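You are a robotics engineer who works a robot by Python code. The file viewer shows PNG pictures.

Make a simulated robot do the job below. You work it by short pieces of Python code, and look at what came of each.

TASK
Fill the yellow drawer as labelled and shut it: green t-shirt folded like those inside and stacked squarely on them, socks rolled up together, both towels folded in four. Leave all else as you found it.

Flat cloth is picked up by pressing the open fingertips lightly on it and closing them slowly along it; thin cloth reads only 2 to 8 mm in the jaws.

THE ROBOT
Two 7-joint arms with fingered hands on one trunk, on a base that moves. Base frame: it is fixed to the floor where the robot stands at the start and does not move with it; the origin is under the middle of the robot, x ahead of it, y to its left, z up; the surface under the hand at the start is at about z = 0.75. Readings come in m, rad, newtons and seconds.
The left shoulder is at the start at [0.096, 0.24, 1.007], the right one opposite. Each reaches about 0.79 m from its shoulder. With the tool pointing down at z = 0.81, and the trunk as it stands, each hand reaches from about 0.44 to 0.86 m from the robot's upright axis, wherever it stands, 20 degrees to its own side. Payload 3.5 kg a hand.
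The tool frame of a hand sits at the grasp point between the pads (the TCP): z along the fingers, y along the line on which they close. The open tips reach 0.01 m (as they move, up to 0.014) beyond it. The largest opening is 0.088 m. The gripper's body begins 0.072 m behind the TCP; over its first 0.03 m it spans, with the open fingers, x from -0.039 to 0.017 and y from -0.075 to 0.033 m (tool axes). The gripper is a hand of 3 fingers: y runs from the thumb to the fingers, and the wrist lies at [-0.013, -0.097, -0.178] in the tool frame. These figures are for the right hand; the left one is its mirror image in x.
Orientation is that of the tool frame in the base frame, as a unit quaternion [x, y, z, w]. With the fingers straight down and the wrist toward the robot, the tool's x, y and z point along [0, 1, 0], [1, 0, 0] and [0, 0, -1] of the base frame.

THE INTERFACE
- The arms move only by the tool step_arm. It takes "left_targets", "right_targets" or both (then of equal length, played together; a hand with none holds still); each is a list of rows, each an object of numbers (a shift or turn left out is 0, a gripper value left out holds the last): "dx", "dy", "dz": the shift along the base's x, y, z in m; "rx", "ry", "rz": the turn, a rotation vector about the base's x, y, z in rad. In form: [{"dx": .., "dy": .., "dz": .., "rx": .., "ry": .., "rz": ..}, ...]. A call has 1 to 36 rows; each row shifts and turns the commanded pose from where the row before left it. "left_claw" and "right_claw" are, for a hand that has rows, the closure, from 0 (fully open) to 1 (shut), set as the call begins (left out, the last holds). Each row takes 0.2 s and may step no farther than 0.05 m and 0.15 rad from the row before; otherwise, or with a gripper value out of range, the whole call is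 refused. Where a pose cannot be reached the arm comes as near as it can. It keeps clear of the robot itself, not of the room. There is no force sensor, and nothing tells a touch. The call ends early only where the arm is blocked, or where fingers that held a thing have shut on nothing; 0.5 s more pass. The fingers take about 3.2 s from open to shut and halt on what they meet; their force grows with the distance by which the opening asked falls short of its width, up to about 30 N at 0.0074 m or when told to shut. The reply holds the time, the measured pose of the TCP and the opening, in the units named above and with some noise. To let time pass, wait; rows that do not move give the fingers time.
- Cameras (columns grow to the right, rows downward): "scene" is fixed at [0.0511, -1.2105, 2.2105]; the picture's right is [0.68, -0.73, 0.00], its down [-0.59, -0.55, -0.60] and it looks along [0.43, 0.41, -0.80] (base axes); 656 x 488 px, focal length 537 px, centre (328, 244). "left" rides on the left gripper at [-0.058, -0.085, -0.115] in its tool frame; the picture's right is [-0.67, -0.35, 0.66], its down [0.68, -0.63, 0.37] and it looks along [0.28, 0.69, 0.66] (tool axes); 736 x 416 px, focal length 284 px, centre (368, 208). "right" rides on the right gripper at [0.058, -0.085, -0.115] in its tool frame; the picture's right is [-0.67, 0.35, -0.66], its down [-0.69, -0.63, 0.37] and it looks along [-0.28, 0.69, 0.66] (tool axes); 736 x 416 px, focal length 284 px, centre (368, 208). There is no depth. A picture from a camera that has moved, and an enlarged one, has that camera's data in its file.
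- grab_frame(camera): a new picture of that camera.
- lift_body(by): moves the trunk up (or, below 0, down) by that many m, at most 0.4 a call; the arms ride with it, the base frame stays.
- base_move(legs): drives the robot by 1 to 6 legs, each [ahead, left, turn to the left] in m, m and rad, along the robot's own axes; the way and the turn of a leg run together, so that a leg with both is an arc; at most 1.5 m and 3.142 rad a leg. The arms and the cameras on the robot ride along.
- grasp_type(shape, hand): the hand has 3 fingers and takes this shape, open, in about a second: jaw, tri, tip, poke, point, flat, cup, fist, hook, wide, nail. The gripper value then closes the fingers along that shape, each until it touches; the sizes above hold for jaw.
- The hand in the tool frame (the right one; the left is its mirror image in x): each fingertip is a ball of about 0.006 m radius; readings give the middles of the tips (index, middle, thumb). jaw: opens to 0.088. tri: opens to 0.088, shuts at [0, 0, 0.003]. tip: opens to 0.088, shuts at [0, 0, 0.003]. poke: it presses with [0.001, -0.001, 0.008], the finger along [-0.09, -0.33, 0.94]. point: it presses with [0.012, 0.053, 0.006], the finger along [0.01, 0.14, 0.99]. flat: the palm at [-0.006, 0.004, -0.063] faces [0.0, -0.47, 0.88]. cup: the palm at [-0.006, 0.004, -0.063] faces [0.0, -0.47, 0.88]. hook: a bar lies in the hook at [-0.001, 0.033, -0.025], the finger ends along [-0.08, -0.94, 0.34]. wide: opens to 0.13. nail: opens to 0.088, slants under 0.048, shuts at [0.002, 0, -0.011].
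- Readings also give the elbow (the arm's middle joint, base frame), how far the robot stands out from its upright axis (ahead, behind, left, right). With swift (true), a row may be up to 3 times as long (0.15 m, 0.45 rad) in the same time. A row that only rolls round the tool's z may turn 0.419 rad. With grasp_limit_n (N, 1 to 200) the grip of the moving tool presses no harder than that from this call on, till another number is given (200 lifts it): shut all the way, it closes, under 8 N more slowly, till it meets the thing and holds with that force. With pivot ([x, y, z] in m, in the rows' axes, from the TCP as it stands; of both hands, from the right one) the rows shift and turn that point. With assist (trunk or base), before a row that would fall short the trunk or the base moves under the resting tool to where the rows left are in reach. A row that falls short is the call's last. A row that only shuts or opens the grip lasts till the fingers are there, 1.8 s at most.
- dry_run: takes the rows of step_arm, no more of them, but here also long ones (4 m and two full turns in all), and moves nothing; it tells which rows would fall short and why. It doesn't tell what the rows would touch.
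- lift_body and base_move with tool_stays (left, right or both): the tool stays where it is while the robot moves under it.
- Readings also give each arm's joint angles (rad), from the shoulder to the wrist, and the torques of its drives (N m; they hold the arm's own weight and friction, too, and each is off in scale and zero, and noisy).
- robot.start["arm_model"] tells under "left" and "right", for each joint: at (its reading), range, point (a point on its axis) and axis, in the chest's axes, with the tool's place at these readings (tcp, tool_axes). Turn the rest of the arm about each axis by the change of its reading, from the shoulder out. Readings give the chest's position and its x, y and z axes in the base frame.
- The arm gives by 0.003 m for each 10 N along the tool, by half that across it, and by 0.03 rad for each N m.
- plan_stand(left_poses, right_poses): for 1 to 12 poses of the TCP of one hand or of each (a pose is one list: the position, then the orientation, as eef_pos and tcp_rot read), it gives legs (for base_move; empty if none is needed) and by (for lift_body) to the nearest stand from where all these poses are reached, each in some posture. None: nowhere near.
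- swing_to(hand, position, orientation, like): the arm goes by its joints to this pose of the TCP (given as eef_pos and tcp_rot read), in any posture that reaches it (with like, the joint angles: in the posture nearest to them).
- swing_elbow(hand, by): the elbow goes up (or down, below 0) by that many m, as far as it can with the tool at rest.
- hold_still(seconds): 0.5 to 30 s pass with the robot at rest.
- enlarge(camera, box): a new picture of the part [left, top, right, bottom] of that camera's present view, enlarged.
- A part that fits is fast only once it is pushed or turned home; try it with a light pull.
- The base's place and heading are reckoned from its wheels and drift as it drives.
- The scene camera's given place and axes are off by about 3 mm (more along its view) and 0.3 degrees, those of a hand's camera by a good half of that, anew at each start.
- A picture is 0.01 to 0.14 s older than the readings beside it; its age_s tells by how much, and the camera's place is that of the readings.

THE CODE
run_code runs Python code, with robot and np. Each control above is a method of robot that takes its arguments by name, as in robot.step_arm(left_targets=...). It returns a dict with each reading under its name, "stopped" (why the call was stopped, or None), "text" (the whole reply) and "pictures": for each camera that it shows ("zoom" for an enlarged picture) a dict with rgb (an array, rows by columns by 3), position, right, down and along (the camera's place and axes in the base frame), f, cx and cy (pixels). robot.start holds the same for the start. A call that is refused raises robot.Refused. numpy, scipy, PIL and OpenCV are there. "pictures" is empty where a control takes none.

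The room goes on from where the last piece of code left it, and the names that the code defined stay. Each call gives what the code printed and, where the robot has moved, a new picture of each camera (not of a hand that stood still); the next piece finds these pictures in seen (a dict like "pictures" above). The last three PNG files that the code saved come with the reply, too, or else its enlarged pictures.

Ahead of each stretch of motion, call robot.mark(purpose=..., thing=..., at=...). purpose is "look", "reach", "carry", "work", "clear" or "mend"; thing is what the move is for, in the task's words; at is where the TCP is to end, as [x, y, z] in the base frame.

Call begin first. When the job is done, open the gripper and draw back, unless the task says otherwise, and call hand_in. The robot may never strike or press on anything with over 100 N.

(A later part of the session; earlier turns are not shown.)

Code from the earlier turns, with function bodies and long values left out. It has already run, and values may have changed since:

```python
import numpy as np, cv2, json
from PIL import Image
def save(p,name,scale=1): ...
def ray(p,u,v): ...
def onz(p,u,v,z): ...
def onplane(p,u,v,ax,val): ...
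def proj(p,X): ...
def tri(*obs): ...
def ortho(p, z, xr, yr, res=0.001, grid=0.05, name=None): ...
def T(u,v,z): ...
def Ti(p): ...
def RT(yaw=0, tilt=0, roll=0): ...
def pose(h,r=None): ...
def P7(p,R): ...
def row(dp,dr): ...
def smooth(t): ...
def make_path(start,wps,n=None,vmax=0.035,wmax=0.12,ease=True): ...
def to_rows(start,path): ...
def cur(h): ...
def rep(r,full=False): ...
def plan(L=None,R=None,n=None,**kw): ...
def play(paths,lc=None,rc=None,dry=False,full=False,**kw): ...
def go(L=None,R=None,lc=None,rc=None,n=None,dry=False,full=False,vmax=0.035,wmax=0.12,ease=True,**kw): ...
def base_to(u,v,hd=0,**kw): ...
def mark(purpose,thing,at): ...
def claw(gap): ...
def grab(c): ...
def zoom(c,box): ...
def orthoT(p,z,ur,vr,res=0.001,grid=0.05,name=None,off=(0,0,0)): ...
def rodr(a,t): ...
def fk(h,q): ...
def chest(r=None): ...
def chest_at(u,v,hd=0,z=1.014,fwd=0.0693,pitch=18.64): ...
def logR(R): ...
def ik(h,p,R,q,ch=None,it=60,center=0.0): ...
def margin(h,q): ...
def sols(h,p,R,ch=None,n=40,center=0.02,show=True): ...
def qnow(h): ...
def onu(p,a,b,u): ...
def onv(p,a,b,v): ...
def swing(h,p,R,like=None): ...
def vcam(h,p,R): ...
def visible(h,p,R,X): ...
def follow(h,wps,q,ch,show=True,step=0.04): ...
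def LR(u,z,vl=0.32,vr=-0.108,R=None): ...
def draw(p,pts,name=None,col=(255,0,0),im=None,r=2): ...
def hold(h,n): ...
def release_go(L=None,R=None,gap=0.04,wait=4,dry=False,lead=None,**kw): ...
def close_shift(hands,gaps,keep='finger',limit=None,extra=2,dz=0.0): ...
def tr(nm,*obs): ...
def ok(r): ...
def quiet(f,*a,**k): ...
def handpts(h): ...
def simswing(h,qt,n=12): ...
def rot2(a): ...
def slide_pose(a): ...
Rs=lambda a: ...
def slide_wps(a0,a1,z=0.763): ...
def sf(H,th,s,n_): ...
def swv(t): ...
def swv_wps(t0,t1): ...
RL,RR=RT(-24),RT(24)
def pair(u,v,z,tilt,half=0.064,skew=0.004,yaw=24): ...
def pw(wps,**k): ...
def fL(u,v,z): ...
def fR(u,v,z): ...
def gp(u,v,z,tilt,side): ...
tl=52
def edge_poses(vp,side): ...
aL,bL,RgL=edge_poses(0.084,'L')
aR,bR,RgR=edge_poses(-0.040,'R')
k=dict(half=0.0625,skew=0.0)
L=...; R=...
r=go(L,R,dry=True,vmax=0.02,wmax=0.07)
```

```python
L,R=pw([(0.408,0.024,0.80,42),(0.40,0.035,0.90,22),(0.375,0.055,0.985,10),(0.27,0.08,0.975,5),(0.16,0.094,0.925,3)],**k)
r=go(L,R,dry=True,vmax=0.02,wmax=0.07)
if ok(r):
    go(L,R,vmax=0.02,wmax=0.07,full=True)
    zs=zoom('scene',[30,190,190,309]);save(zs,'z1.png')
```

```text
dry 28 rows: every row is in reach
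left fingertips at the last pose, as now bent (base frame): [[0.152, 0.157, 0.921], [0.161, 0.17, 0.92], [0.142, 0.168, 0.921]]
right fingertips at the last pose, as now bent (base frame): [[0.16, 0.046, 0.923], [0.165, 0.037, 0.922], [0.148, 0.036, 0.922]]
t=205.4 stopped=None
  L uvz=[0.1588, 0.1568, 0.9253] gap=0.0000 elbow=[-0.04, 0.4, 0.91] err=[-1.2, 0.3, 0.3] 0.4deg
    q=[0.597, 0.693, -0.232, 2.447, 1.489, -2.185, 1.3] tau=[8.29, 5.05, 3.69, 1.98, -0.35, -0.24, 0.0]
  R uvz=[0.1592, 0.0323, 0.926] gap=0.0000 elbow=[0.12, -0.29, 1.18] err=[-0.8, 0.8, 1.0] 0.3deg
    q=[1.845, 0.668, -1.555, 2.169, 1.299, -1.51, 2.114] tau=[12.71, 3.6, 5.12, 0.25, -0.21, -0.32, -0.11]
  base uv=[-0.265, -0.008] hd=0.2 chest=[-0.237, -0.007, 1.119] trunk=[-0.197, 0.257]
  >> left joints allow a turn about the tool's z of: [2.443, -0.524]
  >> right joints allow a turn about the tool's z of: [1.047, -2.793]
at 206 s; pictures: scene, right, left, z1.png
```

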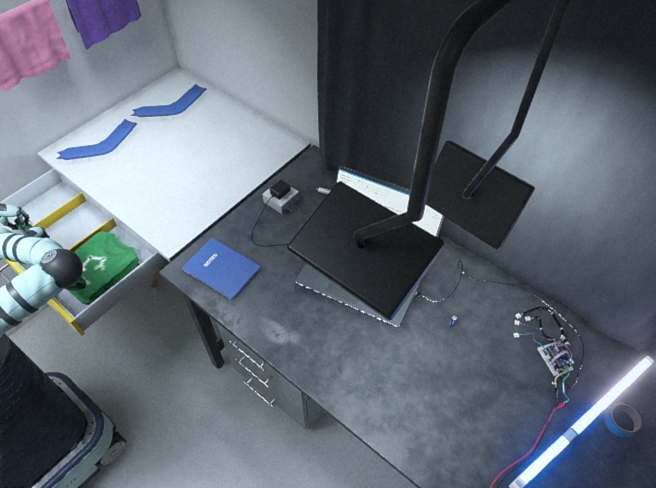

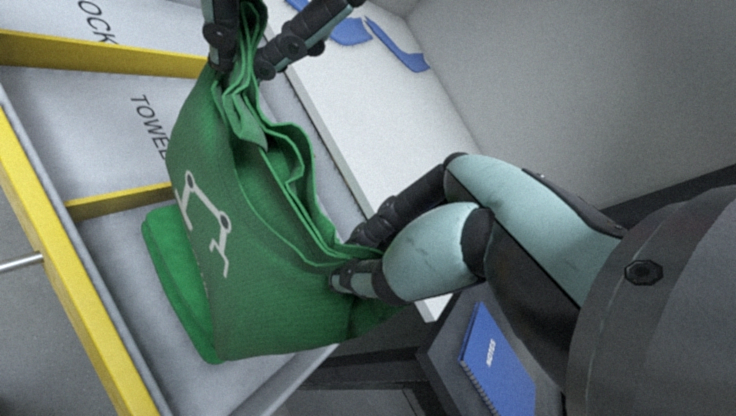

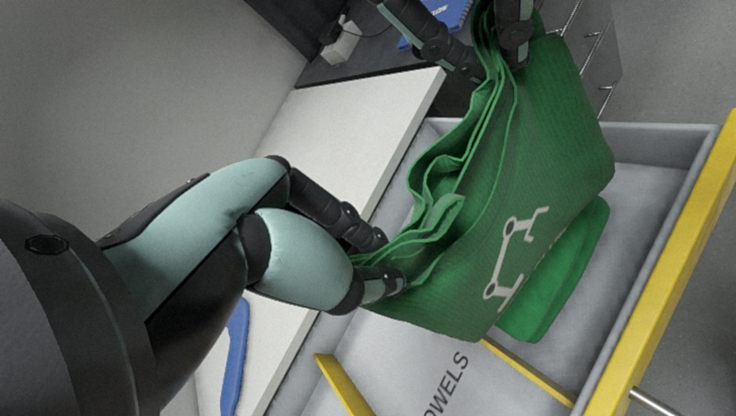

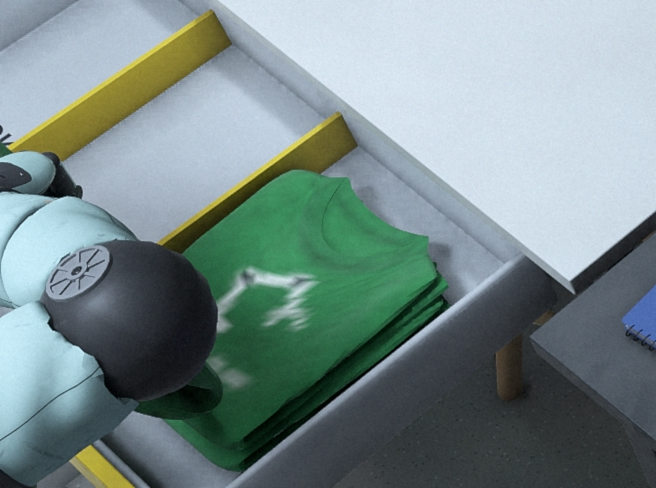

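```python
pl,pr=grab('left'),grab('right')
X=tr('bottom R',(pr,221,360),(pl,614,165))
tr('bottom R scene',(pr,221,360),(zs,205,415))
print('bottom L',[np.round(Ti(onz(pl,480,341,z)),3) for z in (0.70,0.715,0.73,0.76)])
tr('joint1',(pl,492,290),(pr,188,178));tr('joint2',(pl,511,227),(pr,225,222))
tr('stack front L',(pl,533,342),(pr,143,224))
tr('stack front R',(pl,607,203),(pr,210,362))
a=orthoT(pl,0.668,(0.08,0.3),(-0.08,0.24),res=0.0007,grid=0.02)
b=orthoT(pr,0.668,(0.08,0.3),(-0.08,0.24),res=0.0007,grid=0.02)
Image.fromarray(np.hstack([a,b])).save('o1.png')
```

```text
bottom R [0.1265 0.0102 0.7824] [0.0012, 0.0012]
bottom R scene [1.584e-01 3.000e-04 7.064e-01] [0.0106, 0.0106]
bottom L [array([0.189, 0.197, 0.7  ]), array([0.182, 0.194, 0.715]), array([0.176, 0.192, 0.73 ]), array([0.164, 0.187, 0.76 ])]
joint1 [0.148  0.1411 0.8223] [0.0001, 0.0001]
joint2 [0.1485 0.0962 0.8398] [0.0, 0.0]
stack front L [0.158  0.1705 0.65  ] [0.0005, 0.0005]
stack front R [ 0.1493 -0.0014  0.6713] [0.0011, 0.0011]
at 207 s; pictures: o1.png
```

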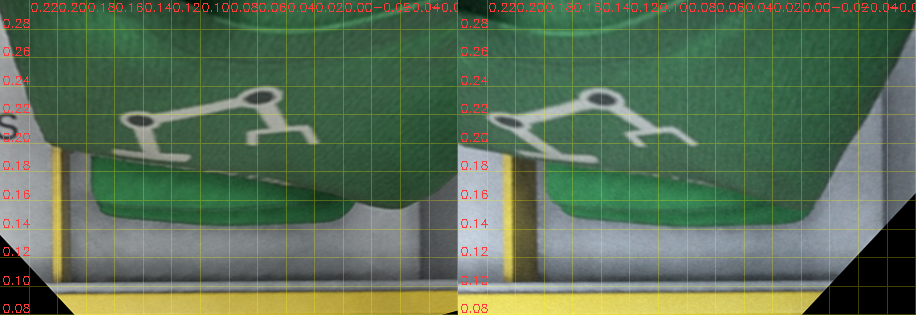

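```python
L,R=pw([(0.158,0.091,0.895,3),(0.19,0.091,0.872,2),(0.24,0.091,0.83,0),(0.30,0.091,0.77,-3),(0.335,0.091,0.738,-6)],**k)
r=go(L,R,dry=True,vmax=0.016,wmax=0.07)
if ok(r):
    go(L,R,vmax=0.016,wmax=0.07,full=True)
    zs=zoom('scene',[30,190,190,309]);save(zs,'z1.png')
    orthoT(zs,0.68,(0.05,0.46),(-0.1,0.26),res=0.0006,grid=0.02,name='o1.png')
```

```text
dry 20 rows: every row is in reach
left fingertips at the last pose, as now bent (base frame): [[0.326, 0.164, 0.734], [0.334, 0.177, 0.733], [0.316, 0.174, 0.736]]
right fingertips at the last pose, as now bent (base frame): [[0.334, 0.051, 0.736], [0.338, 0.043, 0.734], [0.323, 0.041, 0.736]]
t=211.8 stopped=None
  L uvz=[0.3338, 0.1534, 0.7382] gap=0.0000 elbow=[0.0, 0.31, 0.9] err=[-1.2, -0.1, 0.2] 0.3deg
    q=[0.763, 0.41, -0.367, 1.375, 0.976, -1.456, 0.471] tau=[12.0, 4.52, 3.75, 4.52, -0.37, 0.09, -0.08]
  R uvz=[0.3348, 0.0287, 0.7396] gap=0.0000 elbow=[0.11, -0.23, 1.05] err=[-0.2, 0.2, 1.6] 0.3deg
    q=[1.515, 0.335, -1.641, 1.073, 1.288, -0.864, 1.176] tau=[15.03, 3.74, 4.54, -0.05, -0.33, -0.08, -0.04]
  base uv=[-0.265, -0.008] hd=0.2 chest=[-0.236, -0.007, 1.118] trunk=[-0.197, 0.257]
  >> left joints allow a turn about the tool's z of: [1.222, -1.222]
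  >> right joints allow a turn about the tool's z of: [1.047, -0.873]
at 212 s; pictures: scene, right, left, z1.png, o1.png
```

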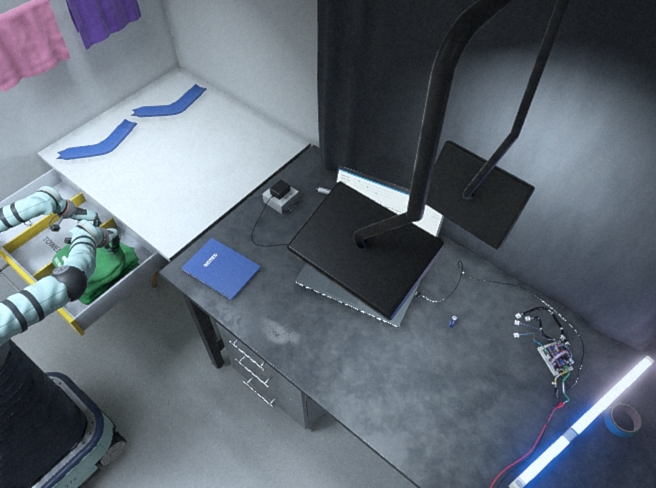

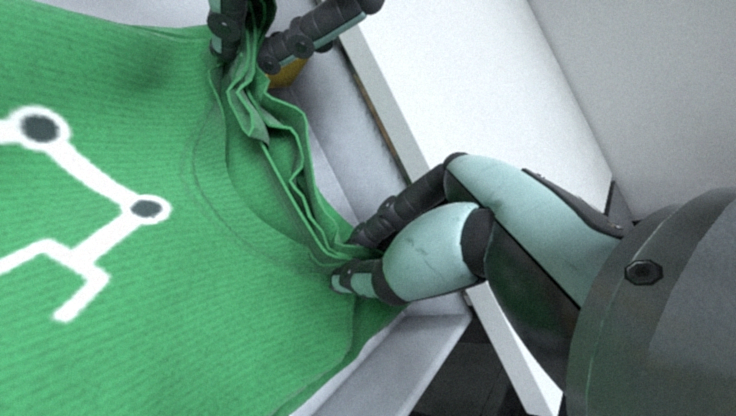

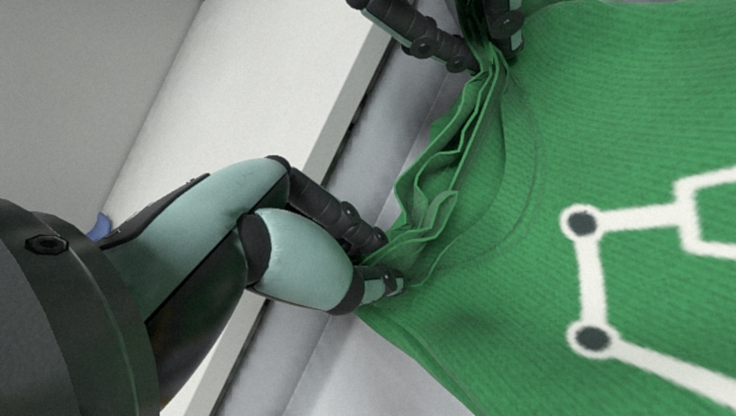

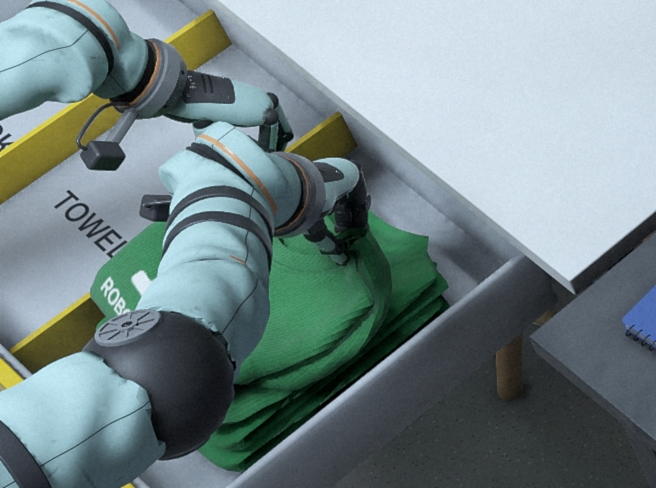

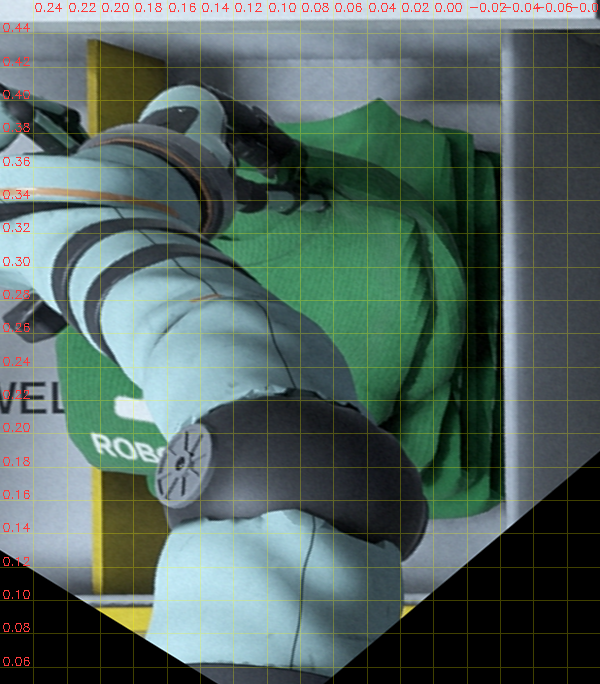

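```python
pl,pr=grab('left'),grab('right')
tr('joint1',(pl,592,338),(pr,38,128));tr('joint2',(pl,580,222),(pr,146,208));tr('claw',(pl,690,213),(pr,76,270))
zs2=zoom('scene',[45,235,115,305]);save(zs2,'z1.png')
zs3=zoom('scene',[70,240,150,305]);save(zs3,'z2.png')
for z in (0.69,0.70,0.71): print(z,'L front corner',np.round(Ti(onz(zs,92,300,z)),3),'text R',np.round(Ti(onz(zs,107,286,z)),3))
```

```text
joint1 [0.2461 0.1376 0.7098] [0.0002, 0.0002]
joint2 [0.2661 0.0949 0.7114] [0.0005, 0.0005]
claw [0.2377 0.0794 0.7109] [0.0003, 0.0003]
0.69 L front corner [0.176 0.186 0.69 ] text R [0.192 0.189 0.69 ]
0.7 L front corner [0.175 0.177 0.7  ] text R [0.191 0.18  0.7  ]
0.71 L front corner [0.173 0.168 0.71 ] text R [0.189 0.171 0.71 ]
at 212 s; pictures: z1.png, z2.png
```

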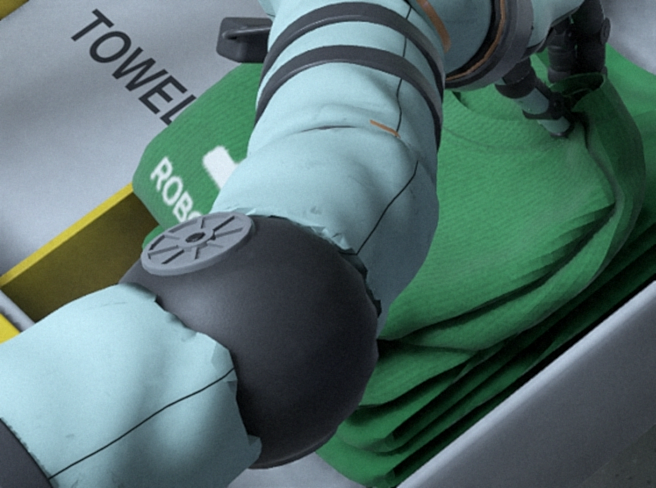

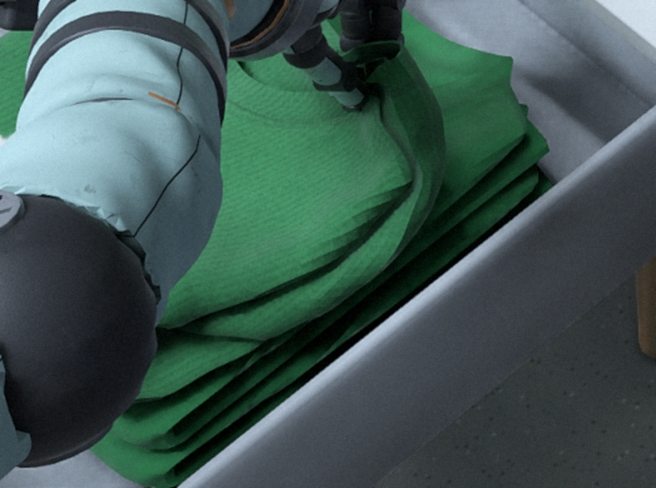

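```python
L,R=pw([(0.355,0.085,0.718,-8),(0.373,0.082,0.700,-10)],**k)
r=go(L,R,dry=True,vmax=0.01,wmax=0.07)
if ok(r):
    go(L,R,vmax=0.01,wmax=0.07,full=True)
    pl,pr=grab('left'),grab('right')
    zs=zoom('scene',[45,205,165,305]);save(zs,'z1.png')
```

```text
dry 7 rows: every row is in reach
left fingertips at the last pose, as now bent (base frame): [[0.364, 0.157, 0.695], [0.371, 0.171, 0.695], [0.354, 0.168, 0.699]]
right fingertips at the last pose, as now bent (base frame): [[0.372, 0.044, 0.698], [0.376, 0.036, 0.696], [0.361, 0.034, 0.699]]
t=214.2 stopped=None
  L uvz=[0.372, 0.1443, 0.7009] gap=0.0000 elbow=[0.04, 0.27, 0.92] err=[-1.0, -0.2, 0.9] 0.1deg
    q=[0.939, 0.318, -0.401, 0.946, 0.944, -1.279, 0.304] tau=[12.92, 4.14, 2.66, 3.51, -0.46, 0.07, -0.1]
  R uvz=[0.3738, 0.0203, 0.7008] gap=0.0000 elbow=[0.08, -0.13, 1.01] err=[0.8, 0.8, 0.8] 0.3deg
    q=[1.426, -0.03, -1.429, 0.239, 1.639, -0.82, 0.414] tau=[14.49, 2.7, 1.44, -0.1, -0.27, 0.02, -0.11]
  base uv=[-0.265, -0.008] hd=0.2 chest=[-0.236, -0.007, 1.119] trunk=[-0.197, 0.257]
  >> left joints allow a turn about the tool's z of: [0.524, -1.047]
  >> right joints allow a turn about the tool's z of: [0.175, 0.0]
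at 214 s; pictures: scene, right, left, z1.png
```

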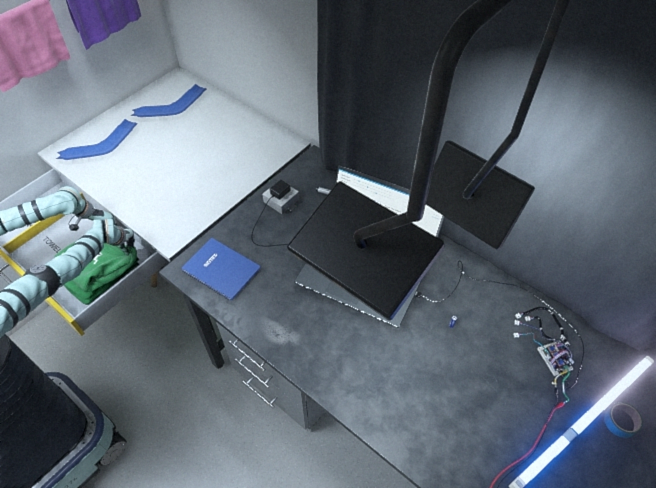

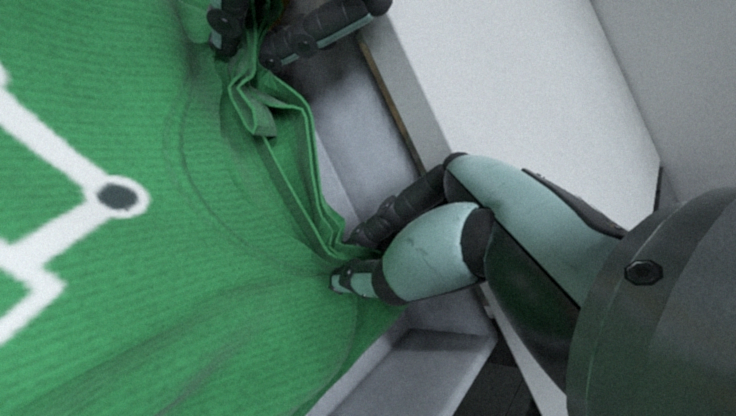

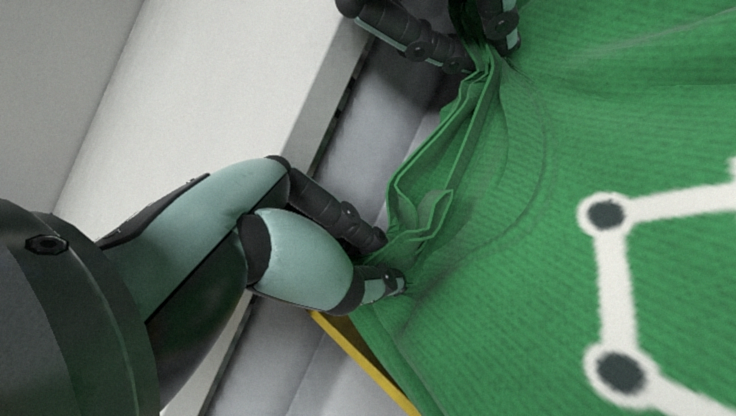

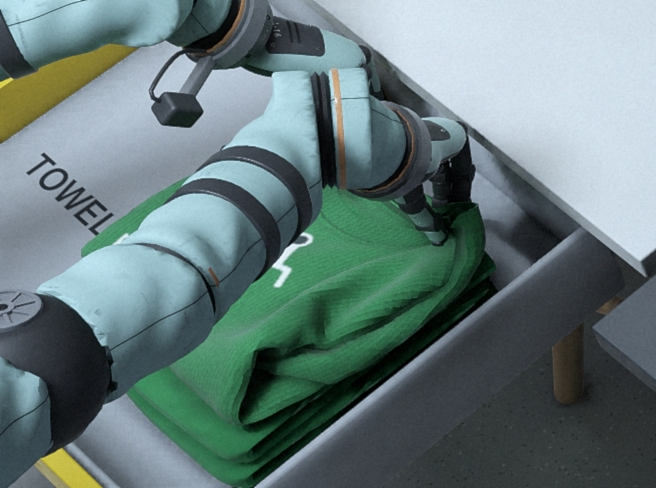

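```python
mark('clear','green t-shirt',T(0.20,0.17,0.83))
L,R=pw([(0.375,0.082,0.704,-4)],**k)
go(L,R,n=5,lc=claw(0.028),rc=claw(0.028))
L,R=pw([(0.372,0.082,0.74,0),(0.34,0.082,0.80,0)],**k)
L+=[(T(0.21,0.20,0.85),RT(-35,0))];R+=[(T(0.21,-0.03,0.85),RT(35,0))]
r=go(L,R,dry=True,vmax=0.025)
if ok(r):
    go(L,R,vmax=0.025)
    pl,pr=grab('left'),grab('right')
    a=orthoT(pl,0.69,(0.08,0.46),(-0.08,0.24),res=0.0007,grid=0.02)
    b=orthoT(pr,0.69,(0.08,0.46),(-0.08,0.24),res=0.0007,grid=0.02)
    Image.fromarray(np.hstack([a,b])).save('o1.png')
    zs=zoom('scene',[45,205,165,305]);save(zs,'z1.png')
```

```text
t=215.8 stopped=None
  L uvz=[0.3741, 0.1448, 0.704] gap=0.0278 elbow=[0.03, 0.28, 0.91] err=[-0.9, 0.3, 0.0] 0.1deg
  R uvz=[0.3751, 0.0199, 0.7047] gap=0.0276 elbow=[0.1, -0.19, 1.02] err=[0.1, 0.4, 0.7] 0.2deg
  base uv=[-0.265, -0.008] hd=0.2 chest=[-0.236, -0.007, 1.119] trunk=[-0.197, 0.257]
  >> left joints allow a turn about the tool's z of: [0.698, -1.396]
  >> right joints allow a turn about the tool's z of: [0.524, 0.0]
dry 12 rows: every row is in reach
left fingertips at the last pose, as now bent (base frame): [[0.207, 0.199, 0.848], [0.216, 0.21, 0.848], [0.189, 0.215, 0.85]]
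right fingertips at the last pose, as now bent (base frame): [[0.223, -0.003, 0.847], [0.231, -0.015, 0.848], [0.194, -0.032, 0.849]]
t=219.1 stopped=None
  L uvz=[0.2087, 0.2001, 0.8505] gap=0.0286 elbow=[-0.08, 0.41, 0.9] err=[-1.3, 0.1, 0.5] 0.4deg
  R uvz=[0.2093, -0.0306, 0.8515] gap=0.0276 elbow=[0.1, -0.36, 1.14] err=[-0.7, -0.6, 1.5] 0.4deg
  base uv=[-0.265, -0.008] hd=0.2 chest=[-0.237, -0.007, 1.118] trunk=[-0.197, 0.257]
  >> left joints allow a turn about the tool's z of: [4.712, -1.745]
  >> right joints allow a turn about the tool's z of: [1.222, -0.524]
at 219 s; pictures: scene, right, left, o1.png, z1.png
```

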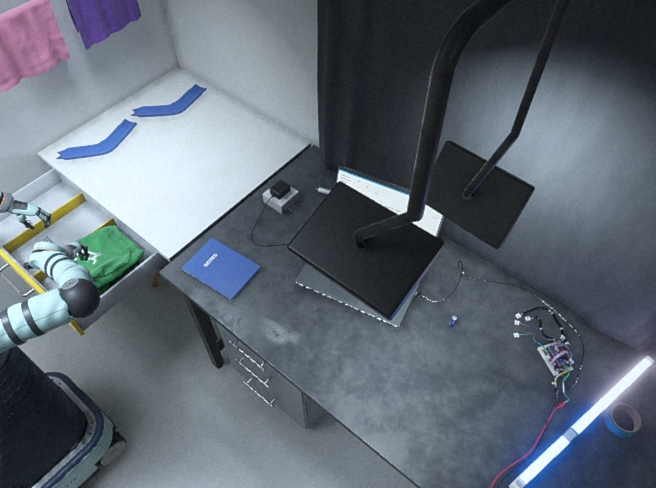

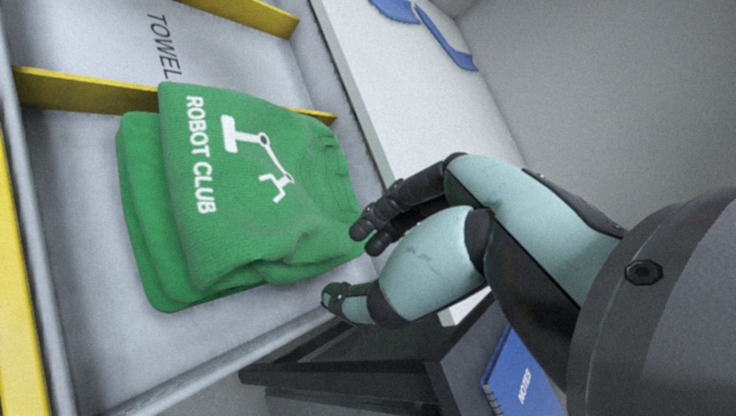

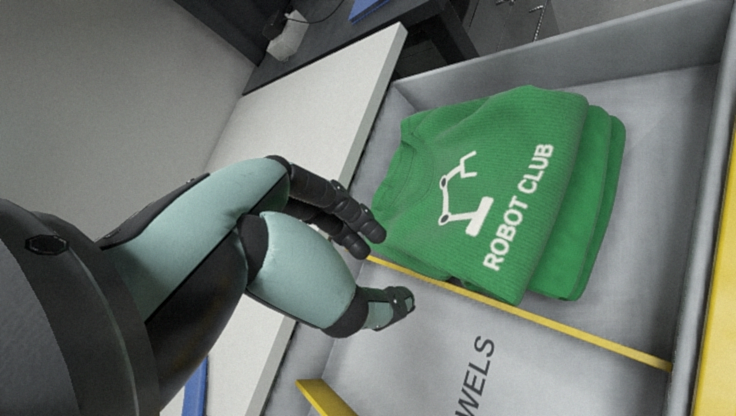

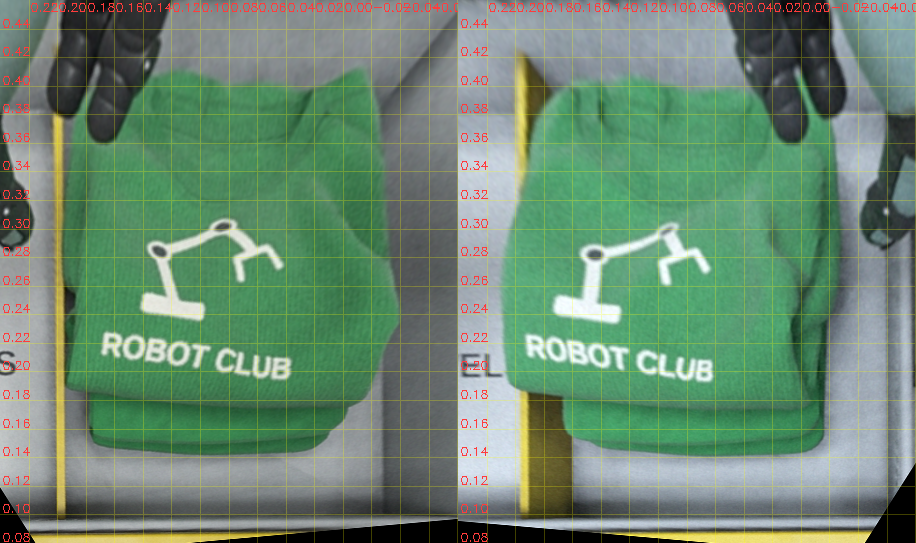

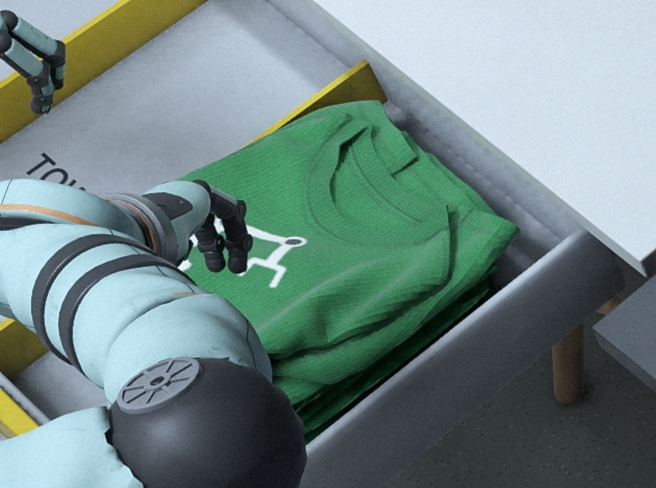

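```python
zl=zoom('left',[360,70,660,320]);save(zl,'z1.png')
zr=zoom('right',[100,70,400,320]);save(zr,'z2.png')
def stereo_height(pa,pb,ur,vr,zr_=(0.64,0.76),res=0.002,win=9,dz=0.002):
    zs_=np.arange(zr_[0],zr_[1],dz);best=None
    def g(p,z):
        im=orthoT(p,z,ur,vr,res=res,grid=0).astype(np.float32);return im
    cost=[]
    for z in zs_:
        a=g(pa,z).mean(2);b=g(pb,z).mean(2)
        bl=lambda x: cv2.blur(x,(win,win))
        a0=a-bl(a);b0=b-bl(b)
        cost.append(bl(a0*b0)/np.sqrt(bl(a0*a0)*bl(b0*b0)+1e-3))
    cost=np.array(cost);return zs_[cost.argmax(0)],cost.max(0)
tr('R',(pl,486,264),(pr,188,98));tr('B',(pl,552,149),(pr,213,210))
tr('joint1',(pl,443,219),(pr,263,140));tr('joint2',(pl,443,181),(pr,289,177))
tr('front L corner',(pl,518,305),(pr,159,84))
```

```text
R [0.2074 0.1696 0.7164] [0.0051, 0.0051]
B [0.1921 0.0551 0.7139] [0.0045, 0.0045]
joint1 [0.2731 0.1341 0.7059] [0.0017, 0.0017]
joint2 [0.292  0.0885 0.7024] [0.0011, 0.0011]
front L corner [0.1862 0.1932 0.6988] [0.0006, 0.0006]
at 219 s; pictures: z1.png, z2.png
```

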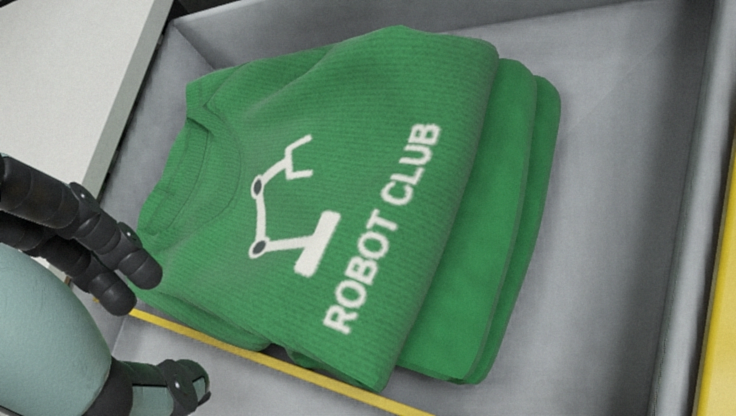

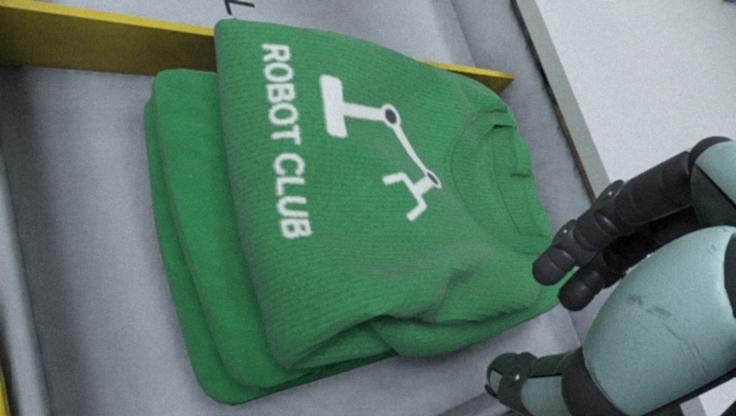

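```python
RL12,RR12=RT(-24,12),RT(24,12)
mark('work','green t-shirt',T(0.187,0.16,0.69))
L=[(T(0.19,0.165,0.76),RL12),(T(0.188,0.160,0.715),RL12),(T(0.186,0.160,0.691),RL12)]
R=[(T(0.183,0.025,0.76),RR12),(T(0.181,0.030,0.715),RR12),(T(0.179,0.030,0.691),RR12)]
r=go(L,R,dry=True,vmax=0.018)
if ok(r):
    go(L,R,vmax=0.018,lc=claw(0.044),rc=claw(0.044),full=True)
    zs=zoom('scene',[45,205,165,305]);save(zs,'z1.png')
```

```text
dry 12 rows: every row is in reach
left fingertips at the last pose, as now bent (base frame): [[0.193, 0.157, 0.692], [0.198, 0.17, 0.692], [0.157, 0.176, 0.684]]
right fingertips at the last pose, as now bent (base frame): [[0.192, 0.052, 0.693], [0.199, 0.04, 0.693], [0.158, 0.03, 0.686]]
t=221.9 stopped=None
  L uvz=[0.1841, 0.1596, 0.6925] gap=0.0442 elbow=[-0.19, 0.34, 0.83] err=[-1.9, -0.4, 1.5] 0.2deg
    q=[0.093, 0.403, -0.318, 1.957, 0.588, -1.019, 0.318] tau=[3.22, 2.3, 1.91, 3.9, -0.04, -0.13, 0.0]
  R uvz=[0.1776, 0.0296, 0.6937] gap=0.0442 elbow=[0.08, -0.29, 0.98] err=[-1.4, -0.4, 2.7] 0.4deg
    q=[1.244, 0.452, -1.754, 1.761, 0.398, -1.335, 2.15] tau=[9.88, 0.88, 3.76, 2.34, 0.01, 0.07, -0.01]
  base uv=[-0.265, -0.008] hd=0.2 chest=[-0.238, -0.007, 1.119] trunk=[-0.197, 0.257]
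  >> left joints allow a turn about the tool's z of: [5.76, -0.698]
  >> right joints allow a turn about the tool's z of: [1.396, -3.316]
at 222 s; pictures: scene, right, left, z1.png
```

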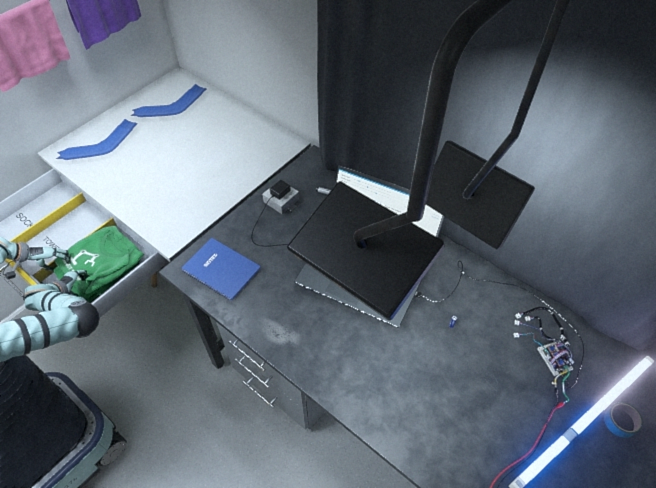

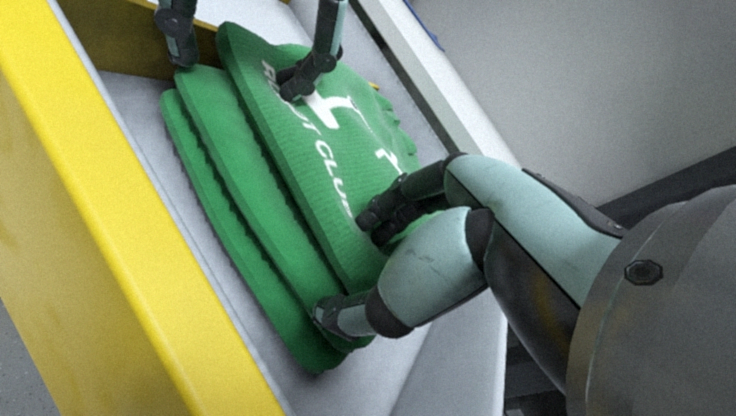

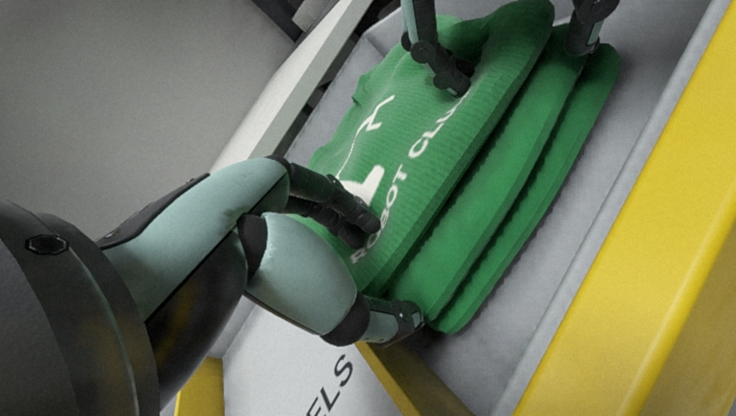

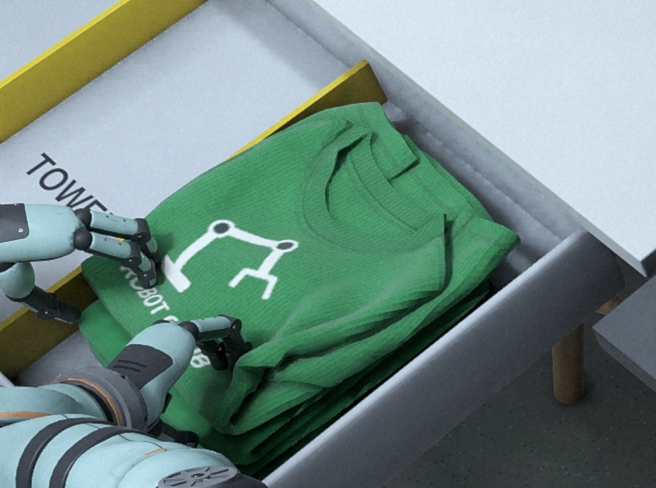

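```python
r=go([(T(0.184,0.160,0.6945),RL12)],[(T(0.177,0.030,0.695),RR12)],n=9,lc=1,rc=1,ease=False,grasp_limit_n=10)
print(r['left_fingertips'],r['right_fingertips'])
save(zoom('scene',[45,205,165,305]),'z1.png')
r=go([(T(0.176,0.157,0.70),RL12),(T(0.160,0.152,0.697),RL12)],[(T(0.171,0.027,0.70),RR12),(T(0.158,0.022,0.697),RR12)],vmax=0.007)
print(r['left_fingertips'],r['right_fingertips'])
zs=zoom('scene',[45,205,165,305]);save(zs,'z2.png')
```

```text
t=229.4 stopped=None
  L uvz=[0.1833, 0.1592, 0.6969] gap=0.0016 elbow=[-0.19, 0.34, 0.83] err=[-0.7, -0.8, 2.4] 0.1deg
  R uvz=[0.176, 0.0304, 0.6975] gap=0.0003 elbow=[0.09, -0.29, 0.98] err=[-1.0, 0.4, 2.5] 0.5deg
  base uv=[-0.265, -0.008] hd=0.2 chest=[-0.238, -0.007, 1.118] trunk=[-0.197, 0.257]
  >> left joints allow a turn about the tool's z of: [5.76, -0.698]
  >> right joints allow a turn about the tool's z of: [1.396, -3.316]
[[-0.004, -0.0014, 0.0017], [0.0081, -0.0013, 0.0032], [-0.0011, -0.0138, 0.0016]] [[0.005, 0.0096, 0.0034], [-0.0091, 0.0099, 0.003], [0.0013, -0.006, 0.0036]]
t=231.7 stopped=None
  L uvz=[0.1593, 0.1519, 0.698] gap=0.0018 elbow=[-0.22, 0.34, 0.83] err=[-0.7, -0.1, 1.0] 0.3deg
  R uvz=[0.1573, 0.022, 0.6991] gap=0.0000 elbow=[0.08, -0.3, 0.98] err=[-0.7, -0.0, 2.1] 0.3deg
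  base uv=[-0.265, -0.008] hd=0.2 chest=[-0.238, -0.007, 1.118] trunk=[-0.197, 0.257]
  >> left joints allow a turn about the tool's z of: [5.76, -0.698]
  >> right joints allow a turn about the tool's z of: [1.396, -3.491]
[[-0.0021, -0.0024, 0.0014], [0.0071, -0.0022, 0.0027], [0.0003, -0.0131, 0.0022]] [[0.005, 0.0096, 0.0034], [-0.0091, 0.0099, 0.003], [0.0004, -0.0065, 0.0029]]
at 232 s; pictures: scene, right, left, z1.png, z2.png
```

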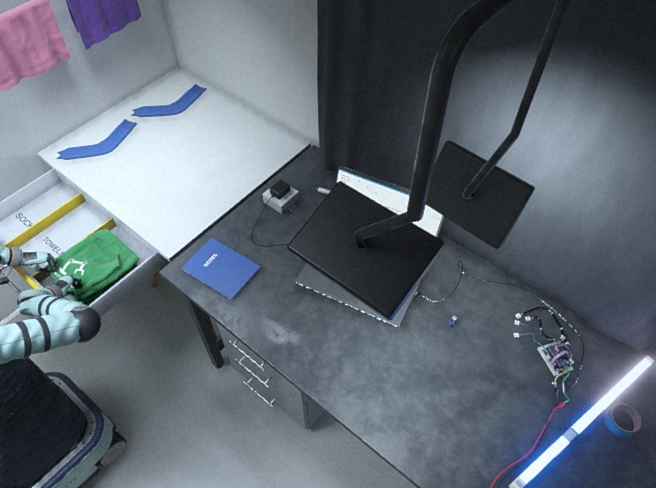

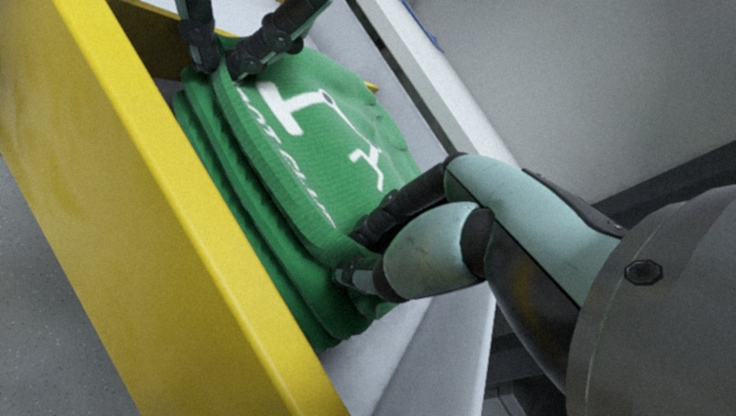

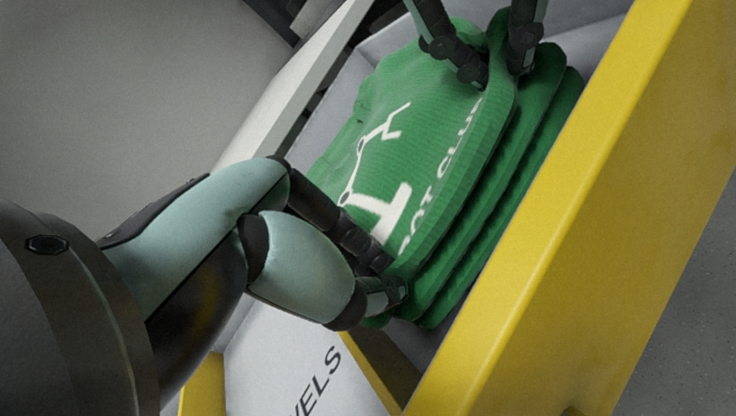

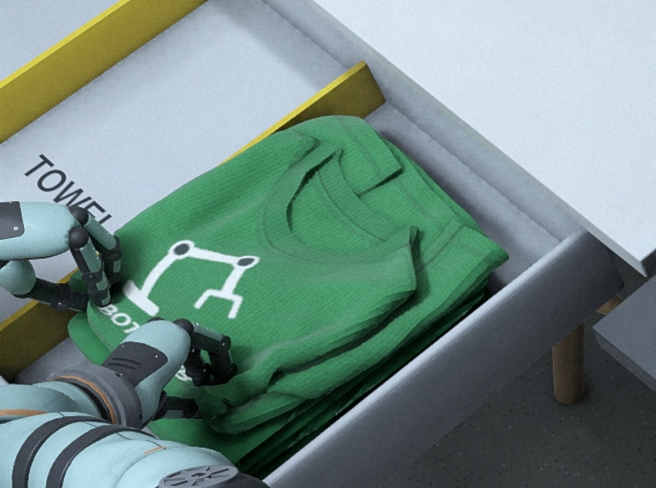

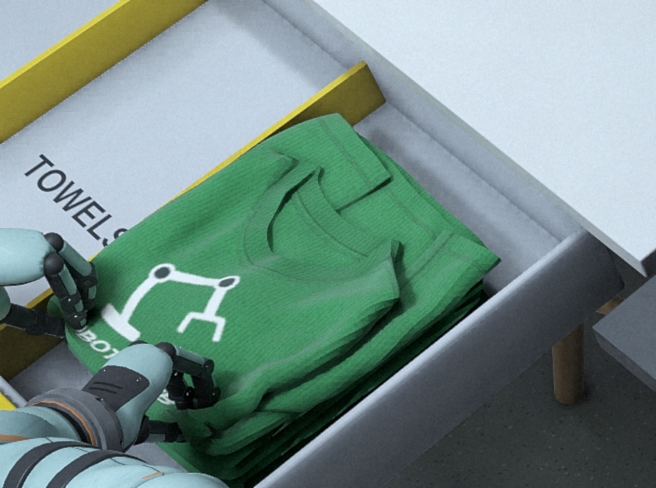

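```python
mark('clear','green t-shirt',T(0.26,0.17,0.80))
go([(T(0.166,0.152,0.703),RL12)],[(T(0.164,0.022,0.703),RR12)],n=5,lc=claw(0.03),rc=claw(0.03))
L=[(T(0.17,0.155,0.74),RT(-24,8)),(T(0.24,0.175,0.81),RT(-28,0))]
R=[(T(0.168,0.02,0.74),RT(24,8)),(T(0.24,0.0,0.81),RT(28,0))]
go(L,R,vmax=0.02)
pl,pr=grab('left'),grab('right')
a=orthoT(pl,0.695,(0.08,0.46),(-0.08,0.24),res=0.0007,grid=0.02)
b=orthoT(pr,0.695,(0.08,0.46),(-0.08,0.24),res=0.0007,grid=0.02)
Image.fromarray(np.hstack([a,b])).save('o1.png')
zs=zoom('scene',[45,205,165,305]);save(zs,'z1.png')
```

```text
t=233.9 stopped=None
  L uvz=[0.165, 0.1523, 0.703] gap=0.0302 elbow=[-0.21, 0.34, 0.83] err=[-1.0, 0.3, 0.0] 0.3deg
  R uvz=[0.1631, 0.0219, 0.7041] gap=0.0320 elbow=[0.08, -0.3, 0.98] err=[-0.9, -0.1, 1.1] 0.2deg
  base uv=[-0.265, -0.008] hd=0.2 chest=[-0.238, -0.007, 1.119] trunk=[-0.197, 0.257]
  >> left joints allow a turn about the tool's z of: [5.76, -0.698]
  >> right joints allow a turn about the tool's z of: [1.396, -3.491]
t=236.3 stopped=None
  L uvz=[0.2392, 0.1751, 0.8101] gap=0.0304 elbow=[-0.07, 0.35, 0.86] err=[-0.8, 0.1, 0.1] 0.3deg
  R uvz=[0.2395, -0.0001, 0.8115] gap=0.0320 elbow=[0.11, -0.32, 1.1] err=[-0.5, -0.1, 1.5] 0.5deg
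  base uv=[-0.265, -0.008] hd=0.2 chest=[-0.236, -0.007, 1.119] trunk=[-0.197, 0.257]
  >> left joints allow a turn about the tool's z of: [4.712, -1.571]
  >> right joints allow a turn about the tool's z of: [1.222, -0.524]
at 236 s; pictures: scene, right, left, o1.png, z1.png
```

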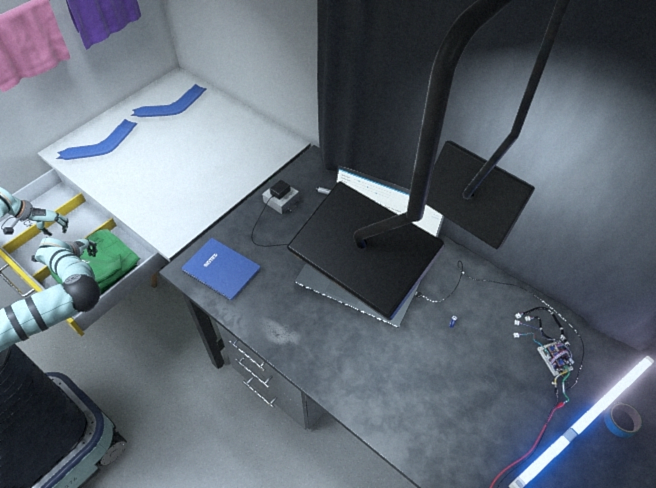

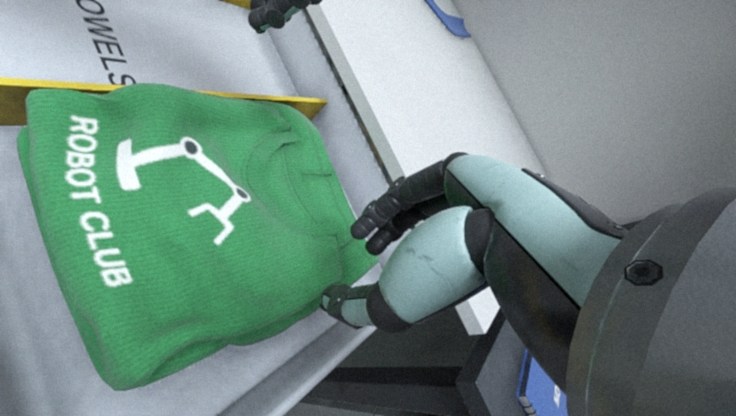

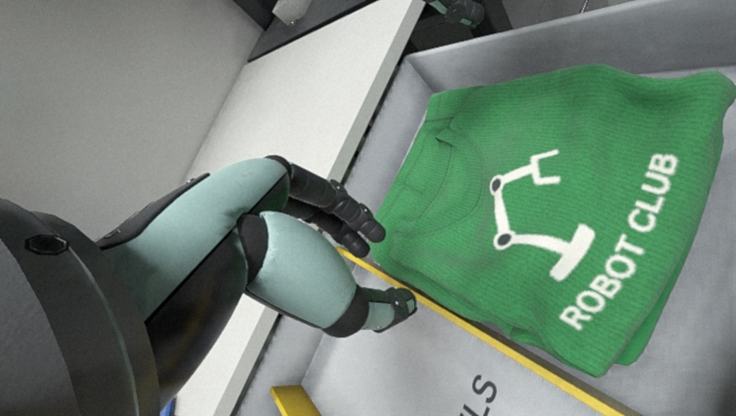

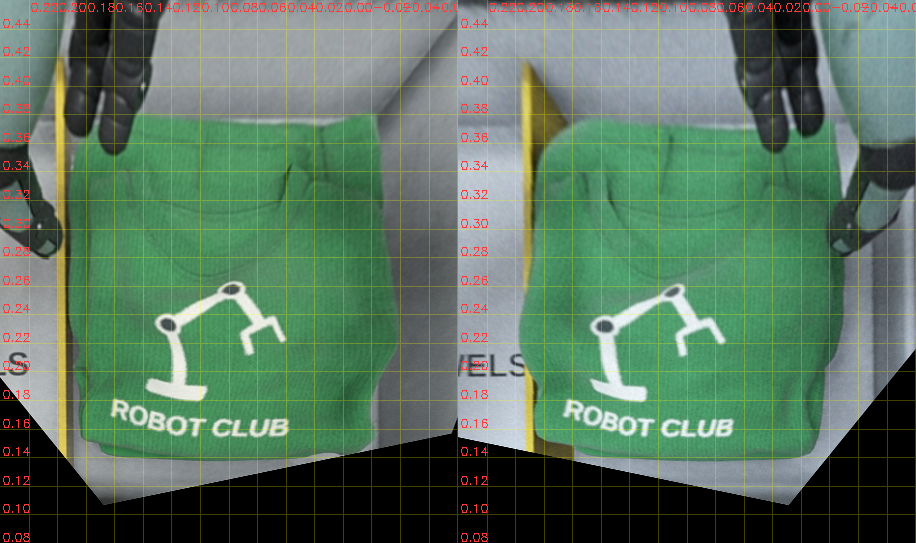

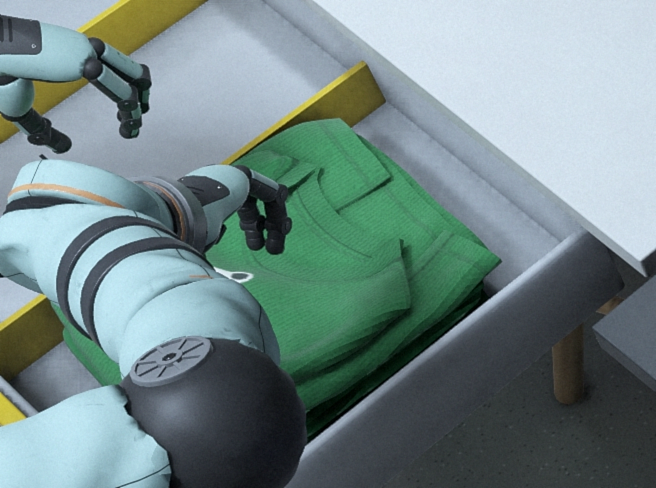

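```python
mark('work','green t-shirt',T(0.333,0.162,0.699))
L=[(T(0.29,0.165,0.745),RL),(T(0.298,0.163,0.712),RL),(T(0.299,0.163,0.6985),RL)]
R=[(T(0.29,0.02,0.745),RR),(T(0.298,0.024,0.712),RR),(T(0.299,0.024,0.6975),RR)]
r=go(L,R,dry=True,vmax=0.018)
if ok(r):
    go(L,R,vmax=0.018,full=True)
    go([(T(0.335,0.162,0.6985),RL)],[(T(0.335,0.021,0.6975),RR)],vmax=0.007,full=True)
    zs=zoom('scene',[45,205,165,305]);save(zs,'z1.png')
```

```text
dry 9 rows: every row is in reach
left fingertips at the last pose, as now bent (base frame): [[0.307, 0.166, 0.695], [0.312, 0.179, 0.695], [0.268, 0.186, 0.695]]
right fingertips at the last pose, as now bent (base frame): [[0.313, 0.054, 0.695], [0.319, 0.041, 0.695], [0.277, 0.03, 0.696]]
t=238.4 stopped=None
  L uvz=[0.298, 0.1628, 0.6997] gap=0.0304 elbow=[-0.06, 0.31, 0.86] err=[-1.0, -0.2, 1.2] 0.4deg
    q=[0.539, 0.356, -0.283, 1.513, 0.808, -1.295, 0.346] tau=[9.28, 2.37, 2.37, 4.15, -0.1, 0.18, -0.02]
  R uvz=[0.2977, 0.024, 0.6982] gap=0.0320 elbow=[0.11, -0.25, 1.02] err=[-1.3, -0.0, 0.7] 0.1deg
    q=[1.405, 0.379, -1.682, 1.255, 0.874, -0.848, 1.529] tau=[13.77, 2.29, 5.24, 0.93, -0.31, 0.09, 0.0]
  base uv=[-0.265, -0.008] hd=0.2 chest=[-0.237, -0.007, 1.119] trunk=[-0.197, 0.257]
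  >> left joints allow a turn about the tool's z of: [1.571, -1.396]
  >> right joints allow a turn about the tool's z of: [1.396, -0.349]
t=240.4 stopped=None
  L uvz=[0.3337, 0.1625, 0.6984] gap=0.0255 elbow=[-0.02, 0.3, 0.87] err=[-1.3, 0.5, -0.1] 0.4deg
    q=[0.649, 0.344, -0.284, 1.339, 0.822, -1.227, 0.281] tau=[11.58, 2.68, 2.83, 5.0, -0.06, 0.34, 0.02]
  R uvz=[0.3344, 0.0211, 0.6982] gap=0.0218 elbow=[0.11, -0.24, 1.02] err=[-0.6, 0.1, 0.7] 0.1deg
    q=[1.422, 0.325, -1.686, 1.059, 0.99, -0.726, 1.333] tau=[14.62, 2.43, 4.7, 0.28, -0.18, 0.14, -0.07]
  base uv=[-0.265, -0.008] hd=0.2 chest=[-0.236, -0.007, 1.119] trunk=[-0.197, 0.257]
  >> left joints allow a turn about the tool's z of: [1.222, -1.92]
  >> right joints allow a turn about the tool's z of: [1.047, -0.175]
at 241 s; pictures: scene, right, left, z1.png
```

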